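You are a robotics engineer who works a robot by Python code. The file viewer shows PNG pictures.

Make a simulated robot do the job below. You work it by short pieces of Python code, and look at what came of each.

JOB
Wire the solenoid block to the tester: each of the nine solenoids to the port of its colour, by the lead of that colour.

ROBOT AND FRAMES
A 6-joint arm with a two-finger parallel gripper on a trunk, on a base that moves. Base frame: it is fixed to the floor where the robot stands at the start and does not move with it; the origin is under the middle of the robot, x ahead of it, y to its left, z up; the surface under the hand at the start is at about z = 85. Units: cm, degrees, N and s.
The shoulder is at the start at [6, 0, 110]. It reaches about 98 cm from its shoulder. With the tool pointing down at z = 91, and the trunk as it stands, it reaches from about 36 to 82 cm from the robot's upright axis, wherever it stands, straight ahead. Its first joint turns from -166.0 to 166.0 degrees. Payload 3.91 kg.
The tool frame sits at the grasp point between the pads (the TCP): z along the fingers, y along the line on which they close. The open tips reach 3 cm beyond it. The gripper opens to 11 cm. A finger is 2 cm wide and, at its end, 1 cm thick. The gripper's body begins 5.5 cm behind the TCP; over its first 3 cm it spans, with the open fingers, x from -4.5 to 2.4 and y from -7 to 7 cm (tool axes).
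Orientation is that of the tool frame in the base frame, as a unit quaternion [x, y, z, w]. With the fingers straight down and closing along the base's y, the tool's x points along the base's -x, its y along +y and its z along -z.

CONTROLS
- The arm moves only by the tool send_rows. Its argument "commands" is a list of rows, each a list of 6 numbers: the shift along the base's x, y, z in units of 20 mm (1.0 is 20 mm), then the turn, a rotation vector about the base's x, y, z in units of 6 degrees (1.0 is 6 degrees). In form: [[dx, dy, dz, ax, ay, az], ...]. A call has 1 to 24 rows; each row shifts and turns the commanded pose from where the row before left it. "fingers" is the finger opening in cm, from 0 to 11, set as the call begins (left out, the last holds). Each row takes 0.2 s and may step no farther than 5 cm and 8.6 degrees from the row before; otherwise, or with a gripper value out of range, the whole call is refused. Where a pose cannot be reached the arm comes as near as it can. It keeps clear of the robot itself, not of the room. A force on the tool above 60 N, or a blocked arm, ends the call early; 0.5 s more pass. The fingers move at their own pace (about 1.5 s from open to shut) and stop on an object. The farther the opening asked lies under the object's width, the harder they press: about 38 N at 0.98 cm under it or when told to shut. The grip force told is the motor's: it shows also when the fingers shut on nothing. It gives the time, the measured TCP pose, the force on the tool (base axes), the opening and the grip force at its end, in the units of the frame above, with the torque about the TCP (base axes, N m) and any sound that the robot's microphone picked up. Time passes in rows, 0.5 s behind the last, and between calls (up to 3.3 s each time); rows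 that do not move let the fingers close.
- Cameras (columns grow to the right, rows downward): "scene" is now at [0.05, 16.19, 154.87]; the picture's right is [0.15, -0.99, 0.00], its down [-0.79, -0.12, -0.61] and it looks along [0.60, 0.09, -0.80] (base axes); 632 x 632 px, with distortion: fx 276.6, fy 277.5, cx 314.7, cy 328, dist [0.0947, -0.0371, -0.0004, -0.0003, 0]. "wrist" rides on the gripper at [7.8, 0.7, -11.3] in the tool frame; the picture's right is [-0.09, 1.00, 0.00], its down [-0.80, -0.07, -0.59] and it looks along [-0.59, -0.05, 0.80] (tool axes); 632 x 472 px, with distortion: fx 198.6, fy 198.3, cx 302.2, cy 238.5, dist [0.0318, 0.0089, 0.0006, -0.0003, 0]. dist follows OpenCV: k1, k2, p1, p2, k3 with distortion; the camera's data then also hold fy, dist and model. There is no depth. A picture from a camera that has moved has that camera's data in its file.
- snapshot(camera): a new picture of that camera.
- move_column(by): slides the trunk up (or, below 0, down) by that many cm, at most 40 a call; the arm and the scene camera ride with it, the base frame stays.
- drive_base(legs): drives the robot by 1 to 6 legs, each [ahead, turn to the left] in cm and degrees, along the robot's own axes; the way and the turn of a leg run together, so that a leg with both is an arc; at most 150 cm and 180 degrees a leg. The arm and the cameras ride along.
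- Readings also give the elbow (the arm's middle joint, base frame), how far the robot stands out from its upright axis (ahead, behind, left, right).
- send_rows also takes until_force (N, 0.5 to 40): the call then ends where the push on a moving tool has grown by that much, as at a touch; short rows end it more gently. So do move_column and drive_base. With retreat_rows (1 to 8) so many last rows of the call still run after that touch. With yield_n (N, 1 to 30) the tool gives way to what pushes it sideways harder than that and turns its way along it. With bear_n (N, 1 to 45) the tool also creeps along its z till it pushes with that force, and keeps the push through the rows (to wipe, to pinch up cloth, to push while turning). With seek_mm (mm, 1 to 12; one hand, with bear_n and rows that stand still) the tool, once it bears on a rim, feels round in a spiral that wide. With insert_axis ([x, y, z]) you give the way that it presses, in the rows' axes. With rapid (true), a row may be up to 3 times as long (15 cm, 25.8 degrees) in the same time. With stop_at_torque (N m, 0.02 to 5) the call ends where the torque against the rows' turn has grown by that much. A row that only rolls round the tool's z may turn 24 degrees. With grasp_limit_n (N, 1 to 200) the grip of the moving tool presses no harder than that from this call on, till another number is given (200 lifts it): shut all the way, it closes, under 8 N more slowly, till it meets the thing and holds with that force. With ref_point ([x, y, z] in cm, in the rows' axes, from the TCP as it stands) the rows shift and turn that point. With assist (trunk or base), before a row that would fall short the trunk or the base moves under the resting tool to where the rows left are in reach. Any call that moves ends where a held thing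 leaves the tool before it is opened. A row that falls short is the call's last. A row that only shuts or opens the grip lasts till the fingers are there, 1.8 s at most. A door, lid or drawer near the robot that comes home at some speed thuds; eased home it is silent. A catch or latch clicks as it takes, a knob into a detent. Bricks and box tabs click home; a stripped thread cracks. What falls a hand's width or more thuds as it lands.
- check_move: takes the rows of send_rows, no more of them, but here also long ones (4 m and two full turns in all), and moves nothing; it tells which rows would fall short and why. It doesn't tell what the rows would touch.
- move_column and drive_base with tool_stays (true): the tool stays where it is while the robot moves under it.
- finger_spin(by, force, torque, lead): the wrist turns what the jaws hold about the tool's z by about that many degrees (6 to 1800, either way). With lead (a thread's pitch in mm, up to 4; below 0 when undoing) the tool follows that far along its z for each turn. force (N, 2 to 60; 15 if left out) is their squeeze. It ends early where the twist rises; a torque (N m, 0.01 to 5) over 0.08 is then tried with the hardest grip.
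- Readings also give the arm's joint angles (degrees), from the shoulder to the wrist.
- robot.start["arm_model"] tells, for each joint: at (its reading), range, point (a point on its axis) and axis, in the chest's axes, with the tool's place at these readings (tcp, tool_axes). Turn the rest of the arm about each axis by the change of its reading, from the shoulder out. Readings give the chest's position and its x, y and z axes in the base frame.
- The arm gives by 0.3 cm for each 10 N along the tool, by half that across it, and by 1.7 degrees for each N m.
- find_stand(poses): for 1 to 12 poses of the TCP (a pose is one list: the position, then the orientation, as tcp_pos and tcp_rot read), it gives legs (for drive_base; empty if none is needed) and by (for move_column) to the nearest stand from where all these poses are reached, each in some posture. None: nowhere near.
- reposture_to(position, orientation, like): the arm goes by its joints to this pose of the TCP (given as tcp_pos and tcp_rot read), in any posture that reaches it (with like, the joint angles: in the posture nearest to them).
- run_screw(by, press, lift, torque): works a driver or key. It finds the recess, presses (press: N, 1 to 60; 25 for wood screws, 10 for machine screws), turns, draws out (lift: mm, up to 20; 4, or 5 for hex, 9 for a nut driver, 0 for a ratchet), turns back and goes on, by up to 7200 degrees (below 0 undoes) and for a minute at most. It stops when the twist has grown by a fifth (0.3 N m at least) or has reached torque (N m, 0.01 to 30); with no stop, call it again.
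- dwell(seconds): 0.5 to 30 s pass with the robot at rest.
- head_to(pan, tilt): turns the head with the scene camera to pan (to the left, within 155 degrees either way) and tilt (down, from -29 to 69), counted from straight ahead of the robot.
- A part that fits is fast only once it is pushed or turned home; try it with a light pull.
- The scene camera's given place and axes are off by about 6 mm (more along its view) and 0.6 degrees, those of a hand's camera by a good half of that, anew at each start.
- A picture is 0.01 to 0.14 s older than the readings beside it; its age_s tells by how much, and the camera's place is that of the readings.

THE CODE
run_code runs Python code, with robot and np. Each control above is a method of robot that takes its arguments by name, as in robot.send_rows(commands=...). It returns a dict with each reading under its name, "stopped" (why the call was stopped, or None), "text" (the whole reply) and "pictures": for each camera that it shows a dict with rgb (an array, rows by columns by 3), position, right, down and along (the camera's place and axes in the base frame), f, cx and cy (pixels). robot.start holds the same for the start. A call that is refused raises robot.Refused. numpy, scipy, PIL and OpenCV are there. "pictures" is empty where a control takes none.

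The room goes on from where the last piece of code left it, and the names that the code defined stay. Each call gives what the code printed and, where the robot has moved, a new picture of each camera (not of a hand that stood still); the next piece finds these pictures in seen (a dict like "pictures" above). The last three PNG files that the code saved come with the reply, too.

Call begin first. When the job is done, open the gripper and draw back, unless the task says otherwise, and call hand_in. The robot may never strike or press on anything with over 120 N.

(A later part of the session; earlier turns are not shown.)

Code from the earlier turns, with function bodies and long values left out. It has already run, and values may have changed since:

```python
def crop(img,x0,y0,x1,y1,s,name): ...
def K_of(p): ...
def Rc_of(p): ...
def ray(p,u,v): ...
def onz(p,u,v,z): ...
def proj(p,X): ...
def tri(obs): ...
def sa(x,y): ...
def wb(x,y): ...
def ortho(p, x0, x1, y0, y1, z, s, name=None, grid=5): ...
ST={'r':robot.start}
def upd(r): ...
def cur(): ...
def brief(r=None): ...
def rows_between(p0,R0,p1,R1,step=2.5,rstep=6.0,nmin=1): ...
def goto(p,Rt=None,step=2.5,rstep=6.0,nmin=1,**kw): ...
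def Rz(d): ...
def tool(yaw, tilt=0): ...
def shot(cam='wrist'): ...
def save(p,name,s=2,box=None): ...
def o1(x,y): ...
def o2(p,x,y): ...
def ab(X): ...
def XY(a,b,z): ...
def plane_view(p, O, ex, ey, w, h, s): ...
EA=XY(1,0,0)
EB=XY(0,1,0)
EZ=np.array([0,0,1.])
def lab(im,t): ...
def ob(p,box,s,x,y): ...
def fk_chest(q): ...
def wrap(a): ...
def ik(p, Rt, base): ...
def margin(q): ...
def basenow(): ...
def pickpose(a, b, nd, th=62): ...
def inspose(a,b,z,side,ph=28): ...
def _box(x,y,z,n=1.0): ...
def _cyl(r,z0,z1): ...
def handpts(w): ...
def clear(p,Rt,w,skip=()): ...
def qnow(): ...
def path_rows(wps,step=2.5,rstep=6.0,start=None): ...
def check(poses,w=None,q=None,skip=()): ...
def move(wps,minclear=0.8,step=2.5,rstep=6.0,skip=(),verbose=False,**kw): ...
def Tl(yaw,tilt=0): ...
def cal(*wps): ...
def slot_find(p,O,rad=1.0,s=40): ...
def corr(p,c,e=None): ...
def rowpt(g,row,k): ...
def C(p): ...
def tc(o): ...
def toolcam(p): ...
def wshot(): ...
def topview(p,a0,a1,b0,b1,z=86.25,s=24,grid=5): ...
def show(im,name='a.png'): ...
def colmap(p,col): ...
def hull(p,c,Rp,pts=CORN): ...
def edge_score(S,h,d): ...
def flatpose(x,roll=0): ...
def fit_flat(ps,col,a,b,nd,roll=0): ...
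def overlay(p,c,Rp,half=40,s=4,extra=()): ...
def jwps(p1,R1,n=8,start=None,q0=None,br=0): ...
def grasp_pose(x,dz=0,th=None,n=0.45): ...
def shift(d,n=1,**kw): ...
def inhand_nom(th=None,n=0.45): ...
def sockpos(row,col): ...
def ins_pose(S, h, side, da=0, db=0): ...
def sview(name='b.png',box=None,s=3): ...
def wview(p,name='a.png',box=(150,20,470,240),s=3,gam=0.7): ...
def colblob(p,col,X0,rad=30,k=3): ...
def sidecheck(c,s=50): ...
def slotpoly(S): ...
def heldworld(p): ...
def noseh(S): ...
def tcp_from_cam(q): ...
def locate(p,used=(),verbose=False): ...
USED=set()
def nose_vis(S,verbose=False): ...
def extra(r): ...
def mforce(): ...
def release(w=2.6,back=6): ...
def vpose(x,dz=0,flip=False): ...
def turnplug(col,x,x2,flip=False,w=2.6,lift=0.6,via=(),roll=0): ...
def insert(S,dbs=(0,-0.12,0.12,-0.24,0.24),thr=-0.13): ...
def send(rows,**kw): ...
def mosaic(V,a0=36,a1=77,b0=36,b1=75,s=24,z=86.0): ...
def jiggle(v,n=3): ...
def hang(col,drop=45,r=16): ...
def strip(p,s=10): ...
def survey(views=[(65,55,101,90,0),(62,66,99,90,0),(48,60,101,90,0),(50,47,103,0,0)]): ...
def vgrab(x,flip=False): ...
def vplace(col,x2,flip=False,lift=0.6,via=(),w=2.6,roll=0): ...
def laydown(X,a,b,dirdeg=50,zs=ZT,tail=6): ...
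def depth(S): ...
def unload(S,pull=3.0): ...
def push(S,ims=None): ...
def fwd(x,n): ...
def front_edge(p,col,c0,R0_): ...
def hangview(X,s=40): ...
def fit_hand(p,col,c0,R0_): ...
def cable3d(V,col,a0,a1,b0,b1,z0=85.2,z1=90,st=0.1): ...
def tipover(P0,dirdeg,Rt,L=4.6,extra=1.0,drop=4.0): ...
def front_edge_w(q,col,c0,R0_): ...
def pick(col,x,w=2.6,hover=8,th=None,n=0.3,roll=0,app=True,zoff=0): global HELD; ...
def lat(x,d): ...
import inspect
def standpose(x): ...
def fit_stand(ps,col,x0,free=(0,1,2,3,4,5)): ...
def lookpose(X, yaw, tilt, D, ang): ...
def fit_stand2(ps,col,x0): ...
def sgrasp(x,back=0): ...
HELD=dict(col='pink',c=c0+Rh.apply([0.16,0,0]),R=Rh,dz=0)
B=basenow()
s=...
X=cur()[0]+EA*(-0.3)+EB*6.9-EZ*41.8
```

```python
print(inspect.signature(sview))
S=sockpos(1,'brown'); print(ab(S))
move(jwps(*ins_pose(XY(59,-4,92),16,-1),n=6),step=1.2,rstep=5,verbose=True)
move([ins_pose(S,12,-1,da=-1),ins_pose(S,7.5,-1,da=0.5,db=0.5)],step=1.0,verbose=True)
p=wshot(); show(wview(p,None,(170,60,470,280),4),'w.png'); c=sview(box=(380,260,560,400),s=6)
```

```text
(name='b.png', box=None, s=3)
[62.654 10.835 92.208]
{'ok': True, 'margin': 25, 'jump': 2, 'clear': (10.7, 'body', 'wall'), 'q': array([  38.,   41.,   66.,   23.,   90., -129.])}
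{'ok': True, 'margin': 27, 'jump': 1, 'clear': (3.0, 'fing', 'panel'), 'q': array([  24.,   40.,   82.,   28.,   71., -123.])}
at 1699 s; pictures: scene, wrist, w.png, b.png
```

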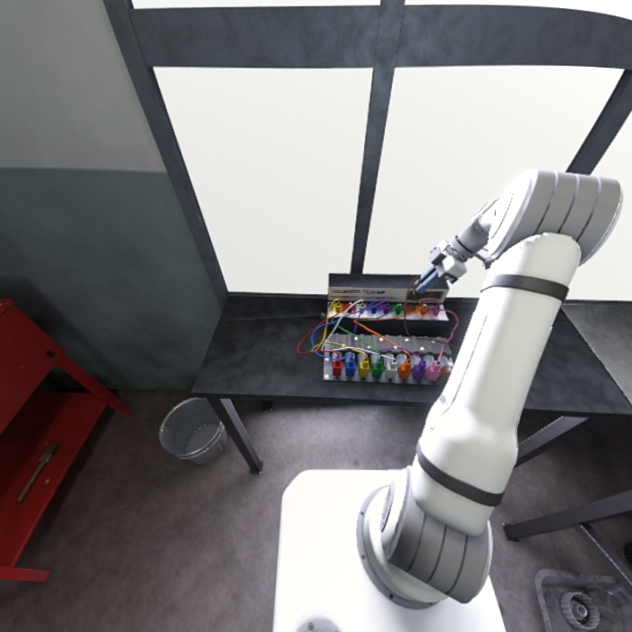

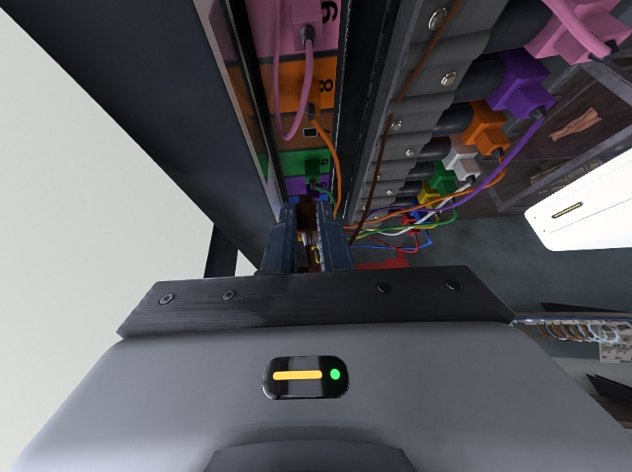

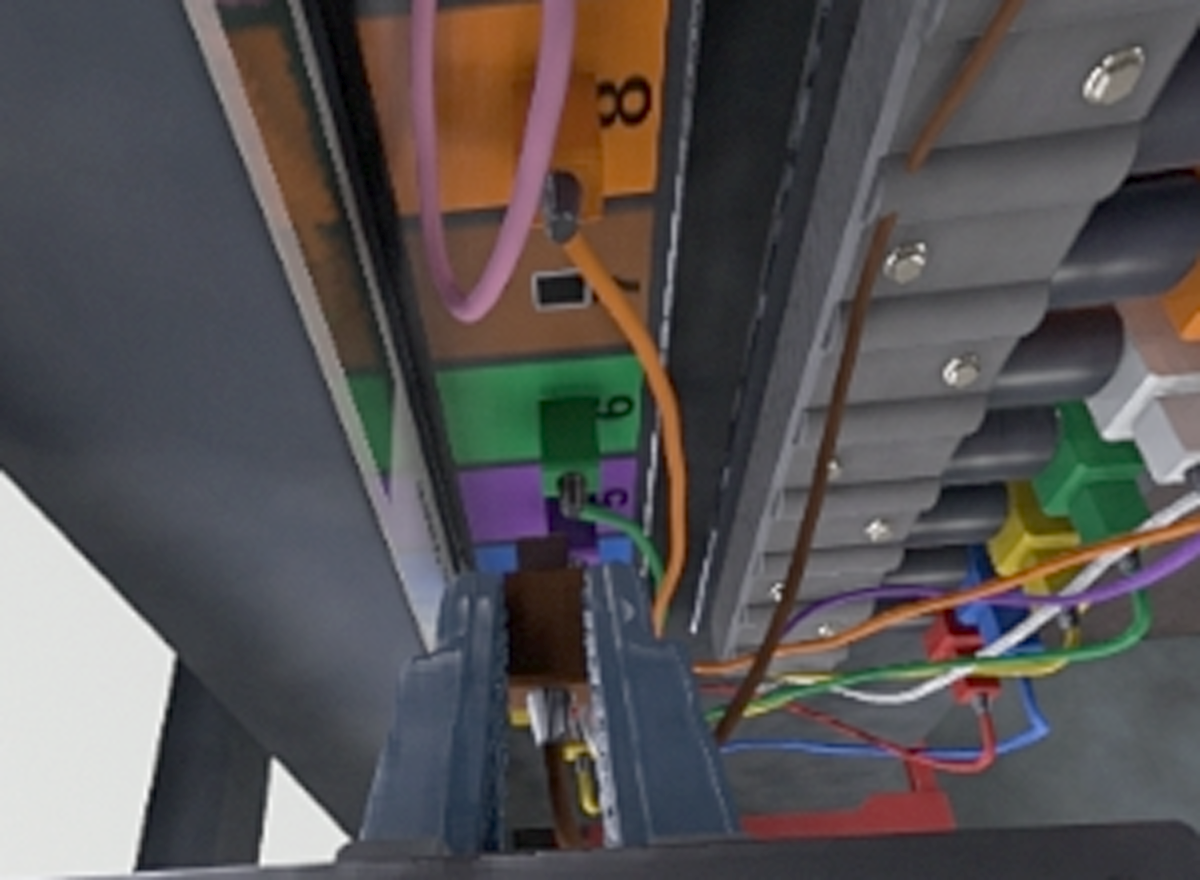

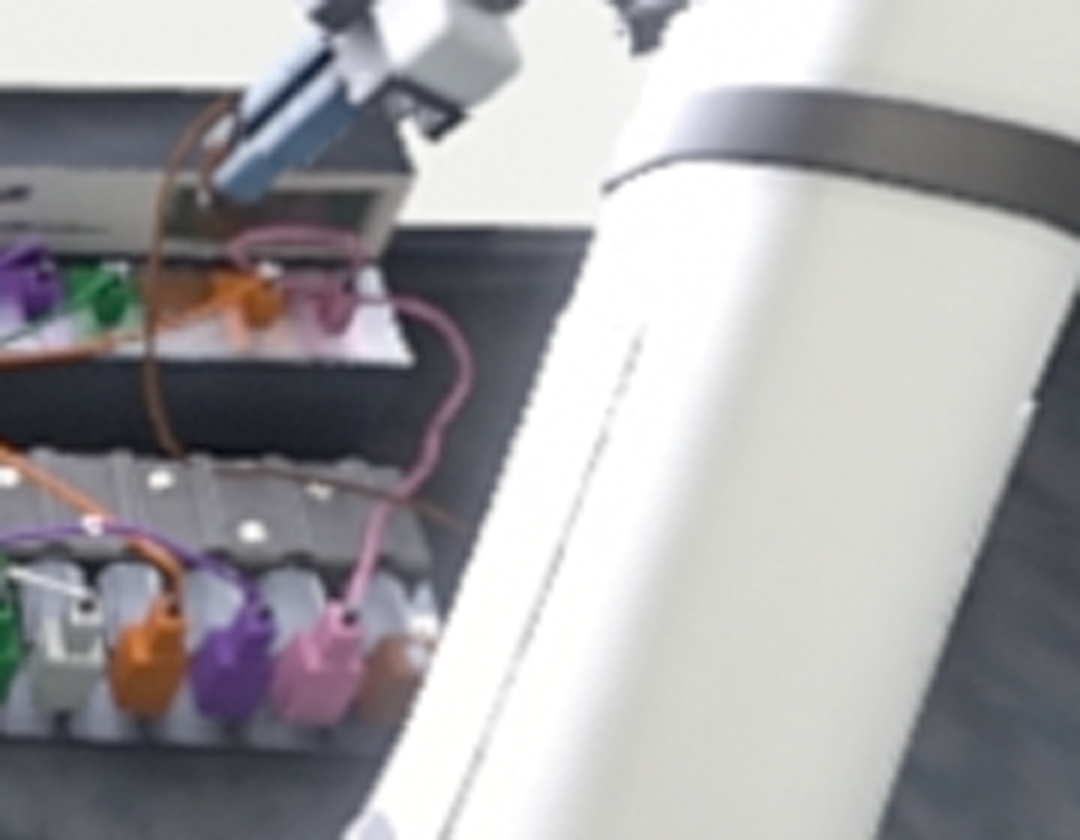

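```python
move([ins_pose(S,4.5,-1,da=1.0,db=0.8),ins_pose(S,1.3,-1,da=1.0,db=0.8)],step=0.6,minclear=0.3,verbose=True,until_force=6); print(ST['r']['stopped'],ST['r']['wrist_force'])
move([ins_pose(S,1.1,-1)],step=0.4,minclear=0.3)
d,x,n,q=nose_vis(S,True); print(d,x,n,ST['r']['wrist_force'])
show(overlay(q,*heldworld(q),half=60,s=6,extra=[slotpoly(S)]))
```

```text
{'ok': True, 'margin': 44, 'jump': 1, 'clear': (0.82, 'fing', 'panel'), 'q': array([  24.,   45.,   83.,   29.,   66., -126.])}
None [0.0, -0.4, 0.1]
[ 0.138 -0.078  1.242] [0.    0.045 0.   ] 0 [-0.2, -0.1, 0.7]
at 1702 s; pictures: scene, wrist, a.png
```

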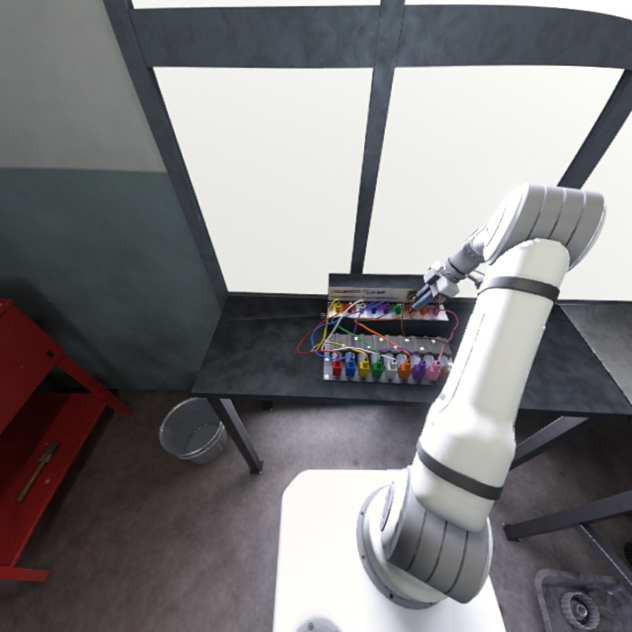

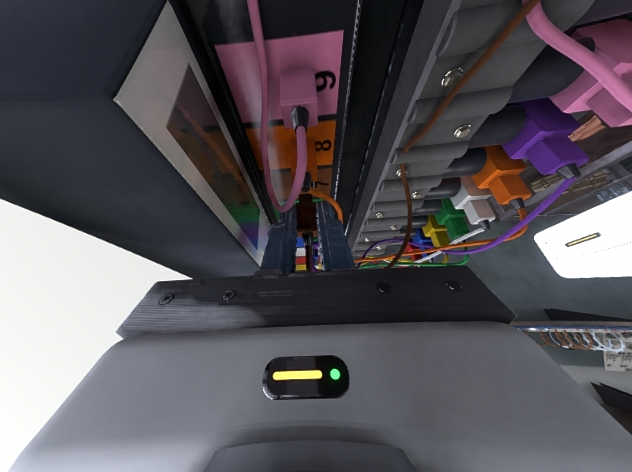

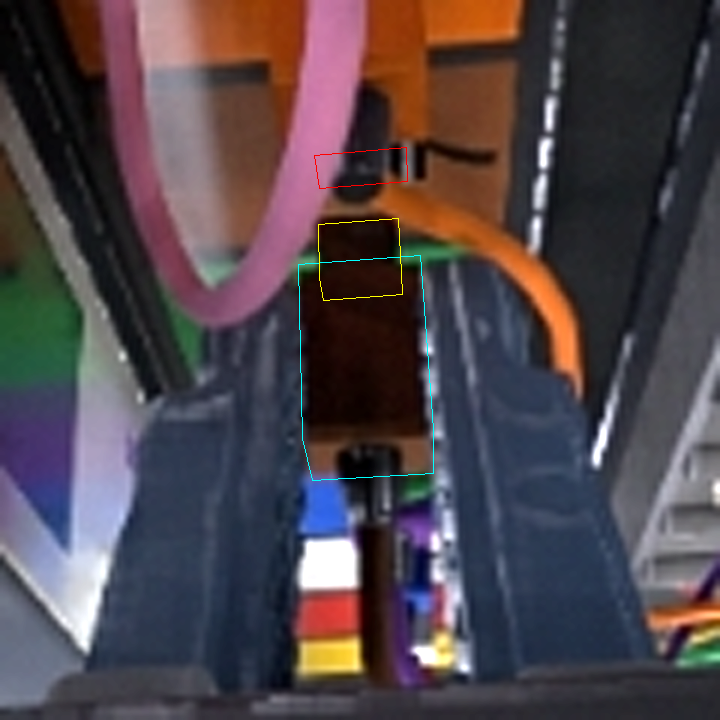

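```python
ok=insert(S,dbs=(0.07,-0.08,0.2,-0.2,0.32)); print(ok)
release(); USED.add((1,2)); brief()
p=wshot(); show(wview(p,None,(170,60,470,280),4),'w.png')
```

```text
near 0.07 [-0.161  0.247  0.552] [0.    0.045 0.   ] 0
touch [ 0.032  0.053 -0.16 ] [0.    0.045 0.   ] 0 [-1.0, -0.1, -1.0]
HEARD snap
push [-3.64  0.22 14.18] [0.21, 0.23, 0.07] -0.91 ['snap']
push [-4.44  2.41 16.6 ] [0.36, 0.22, 0.08] -0.92 ['snap', None]
push [-4.67  2.92 20.83] [0.4, 0.22, 0.08] -0.889 ['snap', None, None]
pull test F [-0.61 -0.68 -2.64] depth -0.888 -> -0.914
True
t 1724.9 pos [60.04, 18.67, 103.42] rot [0.75, -0.617, -0.186, -0.15] F [-0.7, 0.3, -1.1] M [-0.02, 0.05, 0.01] w 2.57 g 0.0 q [27.3, 41.1, 0.0, 80.4, 26.4, 72.7, -125.0] stop None {}
at 1725 s; pictures: scene, wrist, a.png, w.png
```

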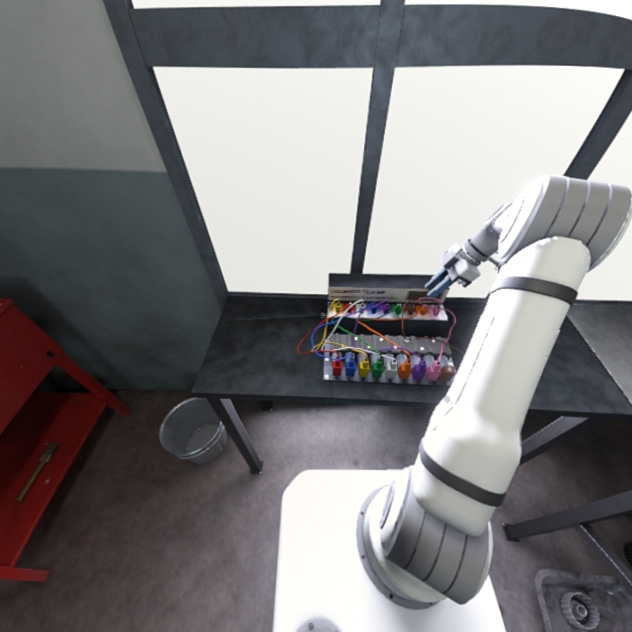

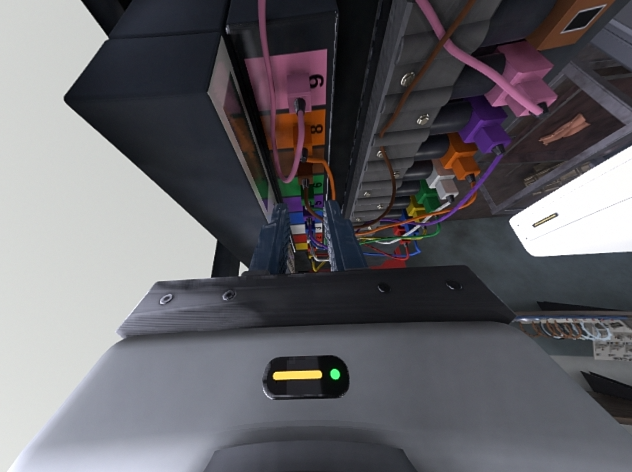

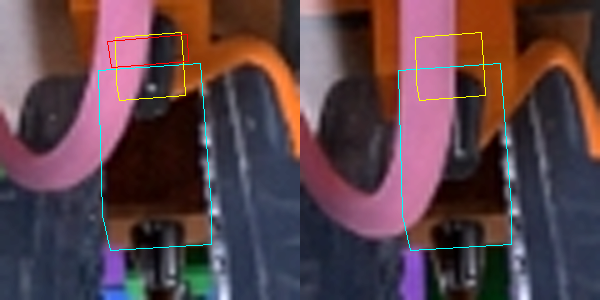

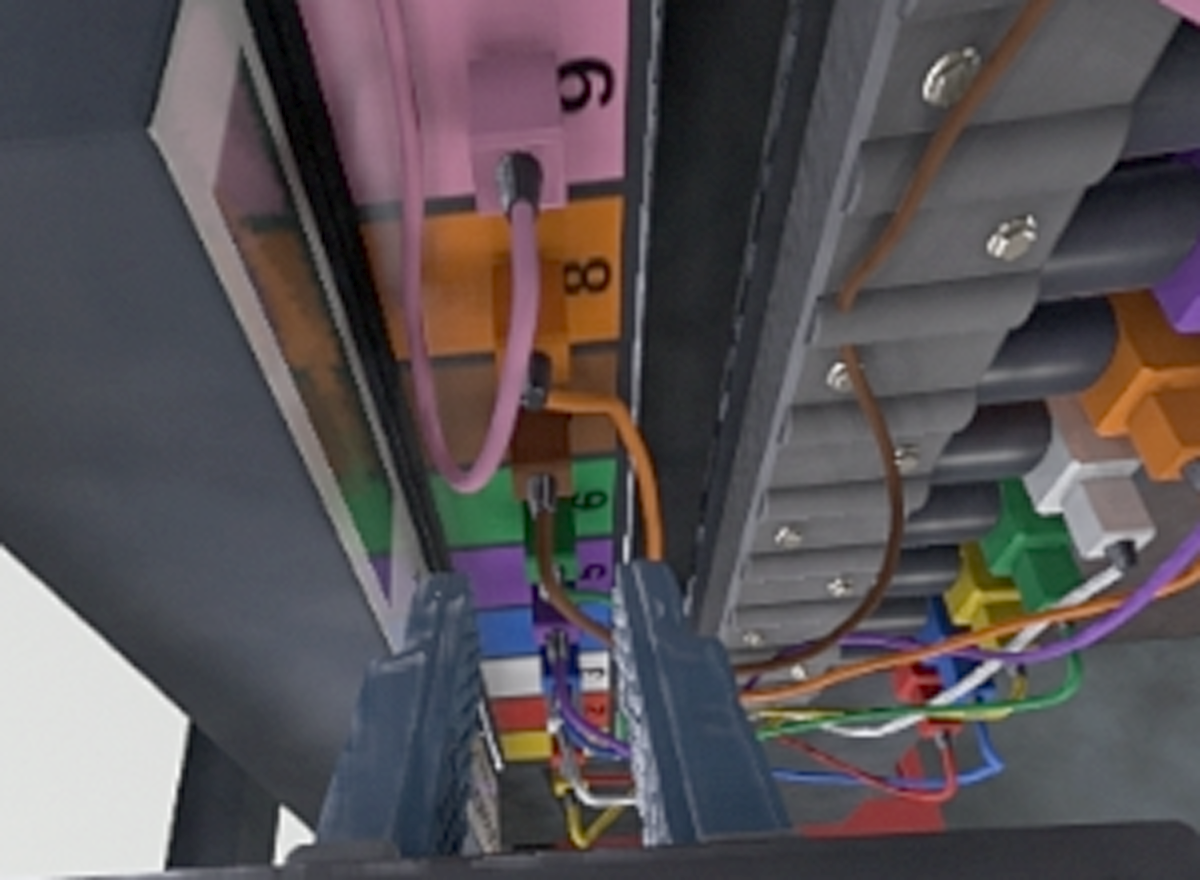

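```python
move([(cur()[0]+EZ*7,None)])
move(jwps(XY(52,-6,106),Tl(0,0),n=8),verbose=True)
V=[]
move([(XY(50,-4,101),Tl(0,0))]); V.append(wshot())
move([(XY(46,-8,99),Tl(50,0))]); V.append(wshot())
show(np.hstack([topview(p,36,56,-16,8,s=28) for p in V]))
```

```text
{'ok': True, 'margin': 36, 'jump': 6, 'clear': (7.24, 'body', 'wall'), 'q': array([ 35.,  27.,  96.,  -0.,  56., -32.])}
at 1734 s; pictures: scene, wrist, a.png
```

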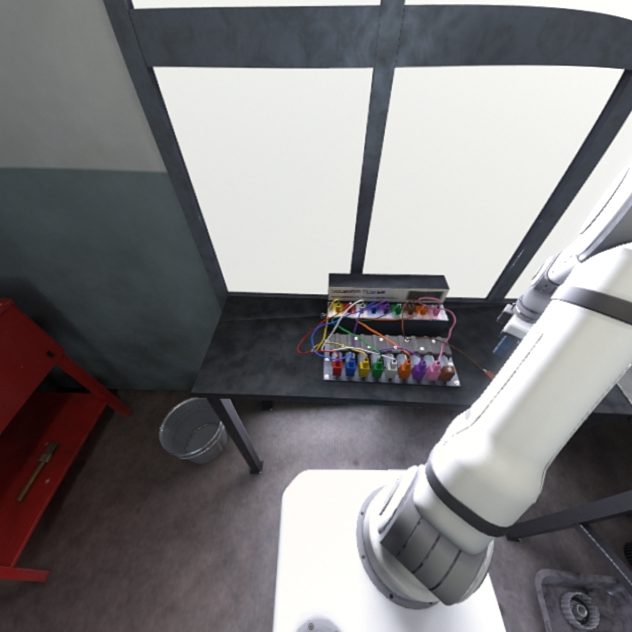

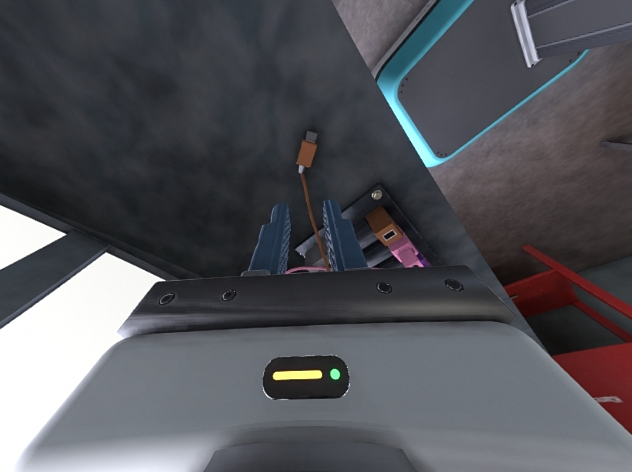

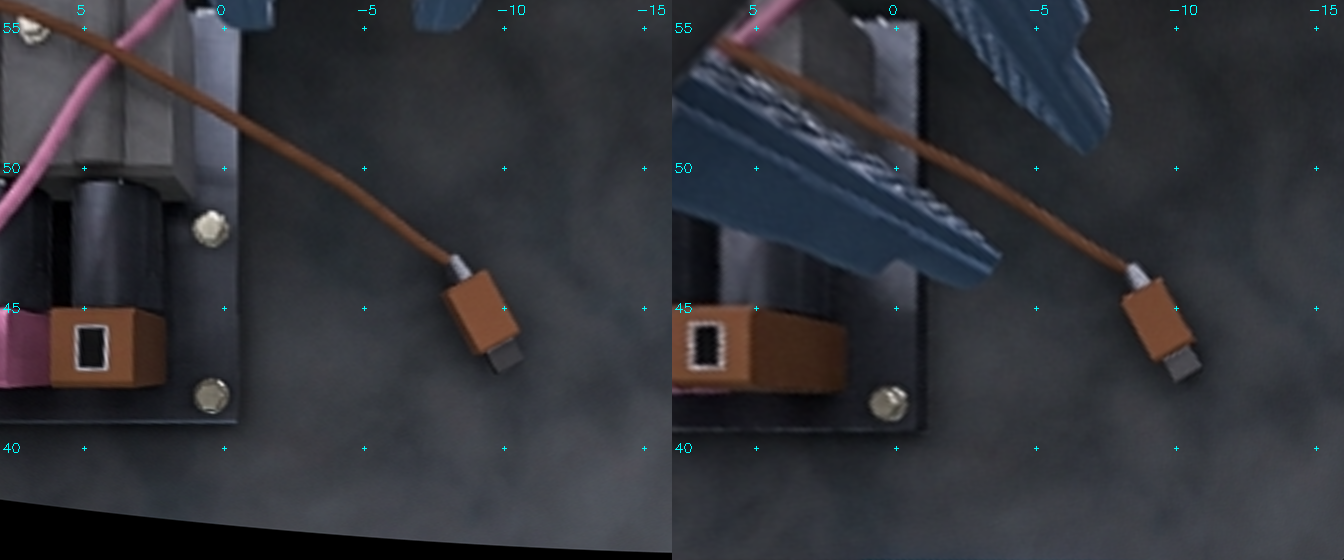

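```python
xb,sc=fit_flat(V,'brown',44.7,-9.3,208); print(xb,sc)
for x in [xb,(44.7,-9.3,195),(44,-9,180),(43,-8,180),(43,-8,170),(42,-7,175)]:
    out=[]
    for dz in (0,6):
        P,Rt=grasp_pose(np.array(x,float),dz,None,0.35); s=ik(P,Rt,B)
        out.append([(np.round(q),round(margin(q))) for q in s[:1]])
    P,Rt=grasp_pose(np.array(x,float),1.5,None,0.35)
    print(np.round(x,1),out,clear(P,Rt,2.6))
```

```text
[ 44.819  -9.262 207.681] 0.6118295192718506
[ 44.8  -9.3 207.7] [[(array([ 24.,  63.,  82., -42.,  87., -26.]), 28)], [(array([ 24.,  56.,  85., -42.,  90., -28.]), 25)]] (-1.34, 'wrist', 'panel')
[ 44.7  -9.3 195. ] [[(array([ 27.,  66.,  74., -34.,  94., -24.]), 21)], [(array([ 27.,  60.,  77., -34.,  98., -26.]), 17)]] (-0.5, 'wrist', 'panel')
[ 44  -9 180] [[(array([ 31.,  69.,  68., -25., 101., -19.]), 14)], [(array([ 31.,  62.,  71., -25., 105., -21.]), 10)]] (1.65, 'fing', 'table')
[ 43  -8 180] [[(array([ 31.,  67.,  72., -25.,  99., -18.]), 16)], [(array([ 31.,  61.,  74., -25., 103., -20.]), 12)]] (1.65, 'fing', 'table')
[ 43  -8 170] [[(array([ 34.,  69.,  67., -19., 103., -14.]), 12)], [(array([ 34.,  62.,  70., -19., 107., -16.]), 8)]] (1.65, 'fing', 'table')
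[ 42  -7 175] [[(array([ 32.,  66.,  73., -21.,  99., -15.]), 16)], [(array([ 32.,  60.,  76., -21., 103., -17.]), 12)]] (1.65, 'fing', 'table')
at 1734 s; pictures: none, as the robot has not moved
```

```python
xn,p=turnplug('brown',xb,np.array([43.5,-7.3,168.]))
show(topview(p,36,54,-16,4,s=32))
```

```text
refit [ 45.246  -9.112 209.989] 0.5695508122444153
width 1.48
now [ 43.415  -7.333 169.36 ] 0.5765501260757446
at 1745 s; pictures: scene, wrist, a.png
```

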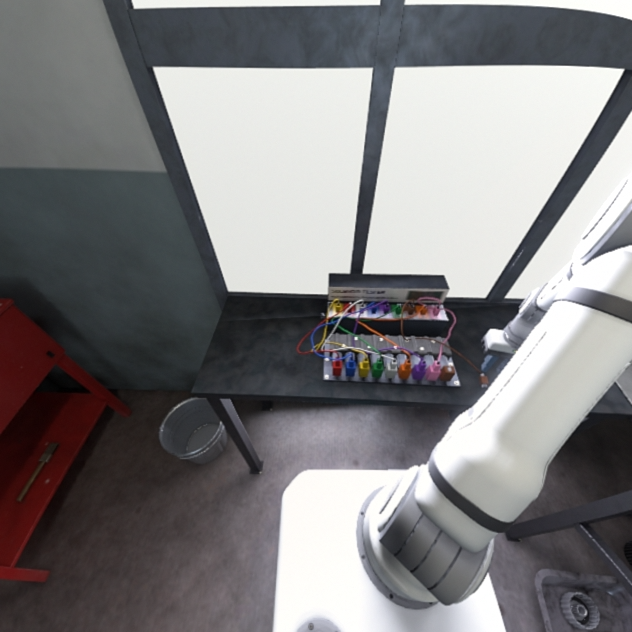

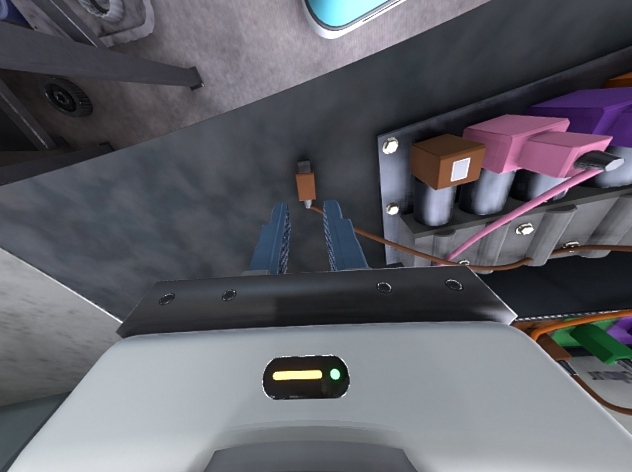

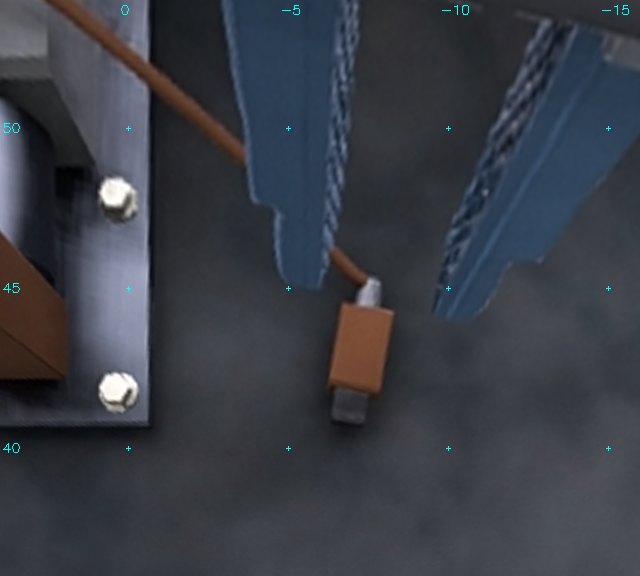

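```python
move([(cur()[0]+EZ*5,None)])
pick('brown',(43.2,-7.3,169.5),n=0.35,hover=6); print(HELD)
```

```text
{'ok': True, 'margin': 8, 'jump': 4, 'clear': (4.7, 'body', 'block'), 'q': array([ 33.,  62.,  71., -18., 107., -15.])}
refit [ 43.218  -7.265 169.992] 0.63 -0.04
refit [ 43.358  -7.309 170.555] 0.65 -0.04
dz at touch -0.06 True
width 1.5
in hand (array([0.24 , 0.045, 0.   ]), np.float64(0.5870994676440512)) width 1.5
{'col': 'brown', 'c': array([-0.346,  0.   ,  3.059]), 'R': Rotation.from_matrix(array([[ 0.469, -0.   ,  0.883],
                            [-0.   , -1.   , -0.   ],
                            [ 0.883, -0.   , -0.469]])), 'dz': np.float64(-0.0613622812165886)}
at 1758 s; pictures: scene, wrist, a.png
```

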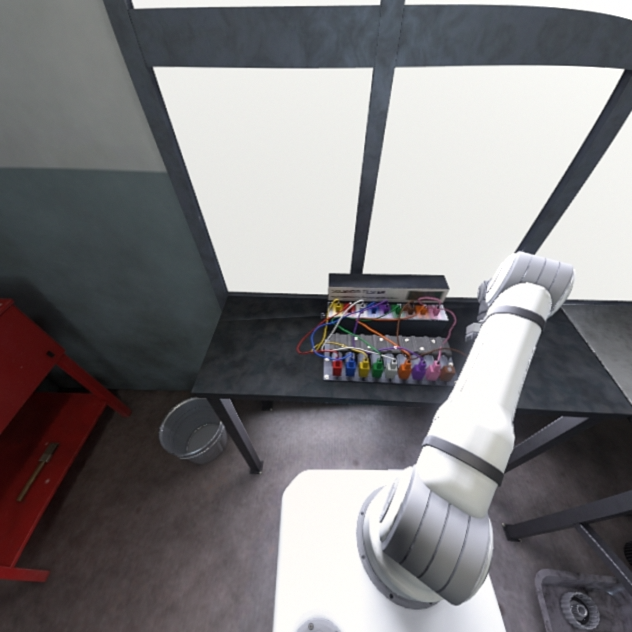

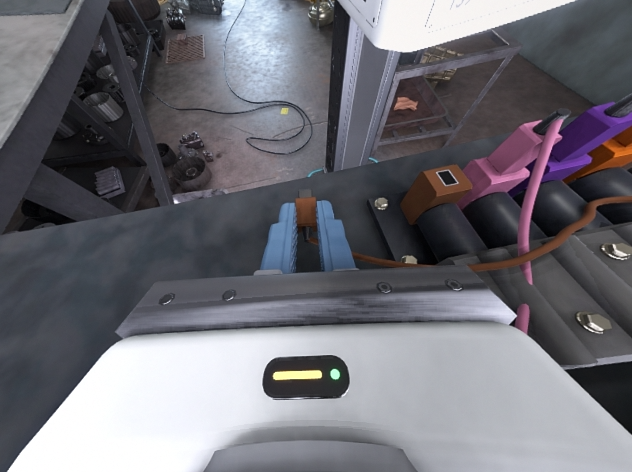

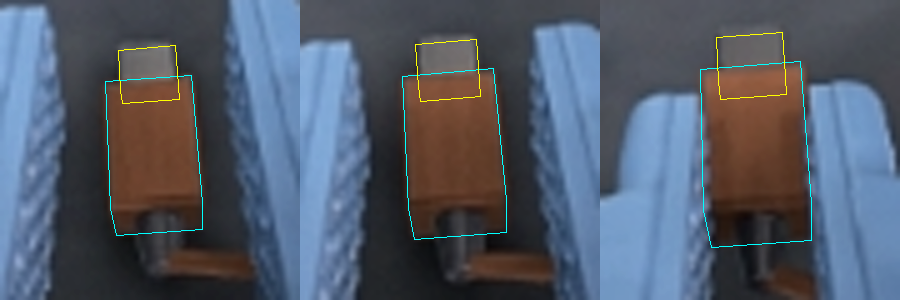

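```python
S=sockpos(0,'brown'); print(ab(S))
move([(XY(45,-6,101),Tl(-8,-35))],step=1.2,verbose=True)
move(jwps(*ins_pose(S,8,-1,db=-5),n=12),step=1.2,rstep=5,verbose=True)
move([ins_pose(S,5,-1),ins_pose(S,1.1,-1)],step=0.8,verbose=True)
d,x,n,q=nose_vis(S,True); print(d,x,n,ST['r']['wrist_force'])
show(overlay(q,*heldworld(q),half=45,s=6,extra=[slotpoly(S)]))
```

```text
[43.409  3.247 90.395]
{'ok': True, 'margin': 13, 'jump': 3, 'clear': (3.33, 'body', 'block'), 'q': array([ 34.,  40.,  90., -13.,  83., -17.])}
{'ok': True, 'margin': 27, 'jump': 5, 'clear': (9.58, 'fing', 'socks'), 'q': array([  46.,   28.,  105.,   22.,   69., -145.])}
{'ok': True, 'margin': 25, 'jump': 1, 'clear': (2.69, 'fing', 'socks'), 'q': array([  42.,   31.,  113.,   26.,   57., -147.])}
[(0, 0)] [ 0.005 -0.009 -0.011 -0.021 -0.007 -0.004] 0.015513417465200519
[ 0.042 -0.104  1.083] [0.    0.045 0.   ] 1 [0.1, -0.3, -0.9]
at 1769 s; pictures: scene, wrist, a.png
```

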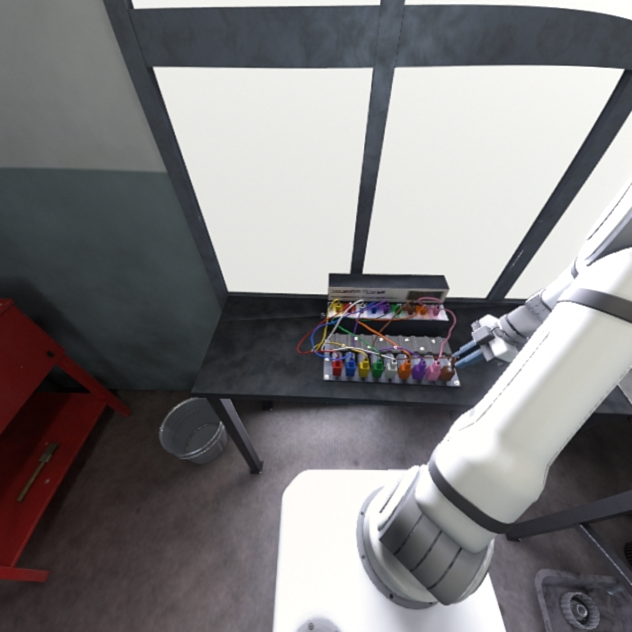

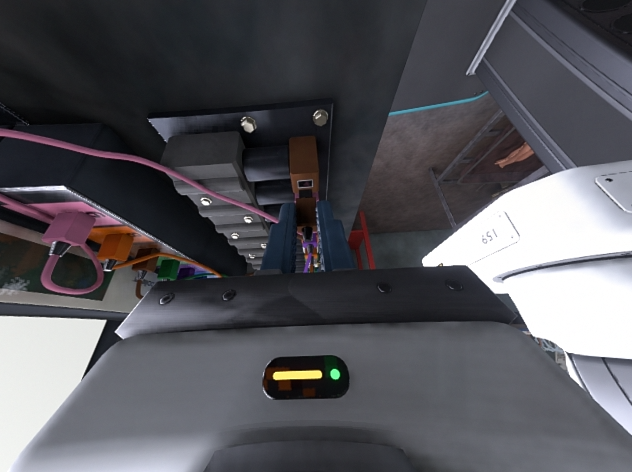

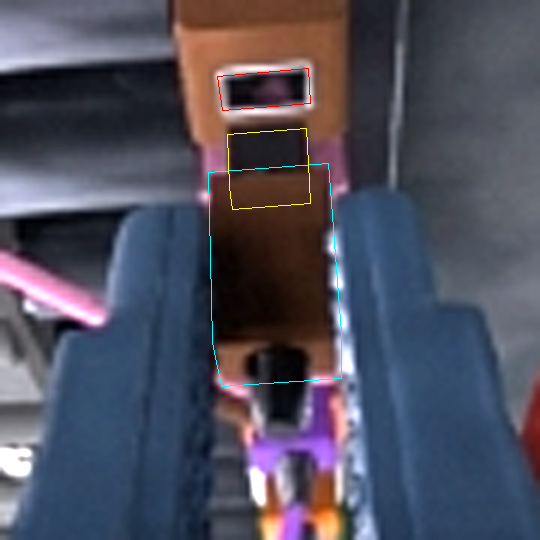

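```python
ok=insert(S,dbs=(0.07,-0.06,0.2,-0.18,0.32)); print(ok)
release(); USED.add((0,0)); brief()
```

```text
near 0.07 [-0.001 -0.015  0.572] [0.    0.045 0.   ] 0
touch [ 0.041  0.27  -0.318] [0.    0.045 0.   ] 0 [-0.4, -0.9, 0.5]
HEARD snap
push [-0.18  0.34  0.32] [0.02, 0.0, -0.03] -0.958 ['snap']
push [-0.18  0.35  6.34] [0.09, 0.04, 0.0] -0.91 ['snap', None]
push [-0.24  1.45 12.38] [0.19, 0.09, 0.01] -0.984 ['snap', None, None]
push [-0.39  1.25 17.24] [0.33, 0.14, -0.01] -1.015 ['snap', None, None, None]
pull test F [-0.63 -0.71 -3.42] depth -1.02 -> -0.954
True
t 1791.5 pos [42.65, 7.43, 102.08] rot [0.752, -0.613, -0.189, -0.155] F [0.5, -1.4, 0.3] M [-0.02, 0.02, 0.02] w 2.57 g 0.0 q [44.5, 27.4, 0.0, 108.0, 23.0, 65.9, -144.9] stop None {}
at 1791 s; pictures: scene, wrist, a.png
```

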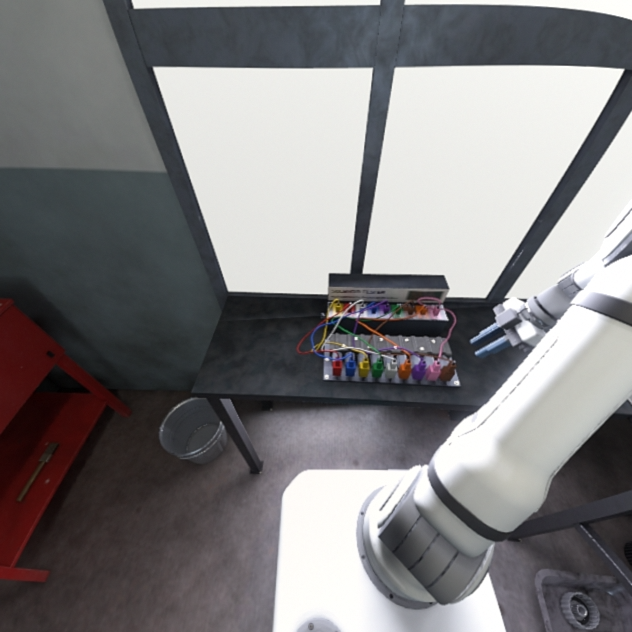

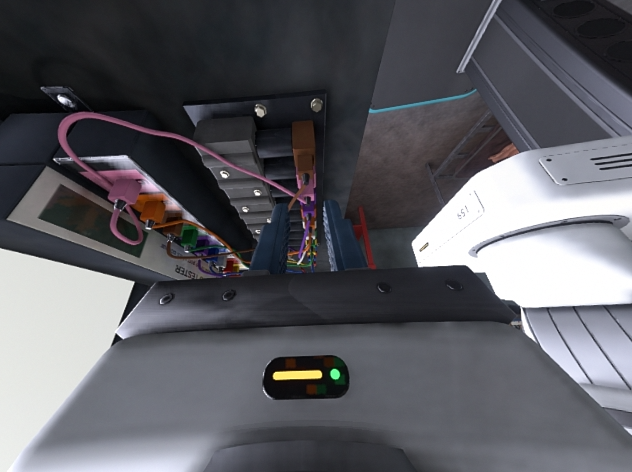

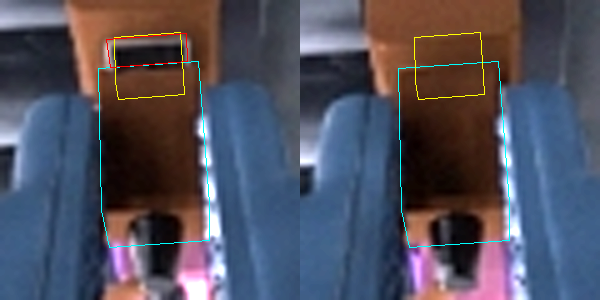

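```python
move([(cur()[0]*[1,1,0]+[0,0,112],None)])
move(jwps(XY(50,4,112),Tl(0,0),n=8),verbose=True)
VT=[];VB=[]
for b in (7,18.5,30):
    move([(XY(61,b,107),Tl(0,12))],verbose=True); VT.append(wshot())
for b in (30,18.5,7):
    move([(XY(50,b,110),Tl(0,5)),(XY(42,b,106),Tl(0,8))] if b==30 else [(XY(42,b,106),Tl(0,8))],verbose=True); VB.append(wshot())
def crop(p,X,w=110,h=45,s=6):
    u,v=proj(p,X)[0].astype(int); u=int(np.clip(u,w,632-w)); v=int(np.clip(v,h,472-h)); return wview(p,None,(u-w,v-h,u+w,v+h),s)[::-1,::-1]
show(np.ascontiguousarray(np.vstack([crop(p,XY(62.65,b,94)) for p,b in zip(VT,(7,18.5,30))])),'t.png')
show(np.ascontiguousarray(np.vstack([crop(p,XY(43.4,b,92)) for p,b in zip(VB,(30,18.5,7))])),'b.png')
```

```text
{'ok': True, 'margin': 37, 'jump': 7, 'clear': (18.11, 'fing', 'block'), 'q': array([ 26.,  15., 105.,  -0.,  60., -23.])}
{'ok': True, 'margin': 44, 'jump': 3, 'clear': (7.08, 'fing', 'panel'), 'q': array([ 20.,  25.,  98.,   5.,  45., -20.])}
{'ok': True, 'margin': 44, 'jump': 3, 'clear': (7.08, 'fing', 'panel'), 'q': array([  8.,  23., 103.,   1.,  43.,  -6.])}
{'ok': True, 'margin': 44, 'jump': 3, 'clear': (7.08, 'fing', 'panel'), 'q': array([ -5.,  23., 102.,  -2.,  43.,  10.])}
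{'ok': True, 'margin': 15, 'jump': 5, 'clear': (8.98, 'fing', 'panel'), 'q': array([ -9.,   2., 132.,  -3.,  37.,  15.])}
{'ok': True, 'margin': 13, 'jump': 5, 'clear': (12.36, 'fing', 'socks'), 'q': array([ 10.,   2., 133.,   2.,  37.,  -8.])}
{'ok': True, 'margin': 15, 'jump': 5, 'clear': (12.51, 'fing', 'socks'), 'q': array([ 28.,   6., 128.,   5.,  39., -29.])}
at 1807 s; pictures: scene, wrist, t.png, b.png
```

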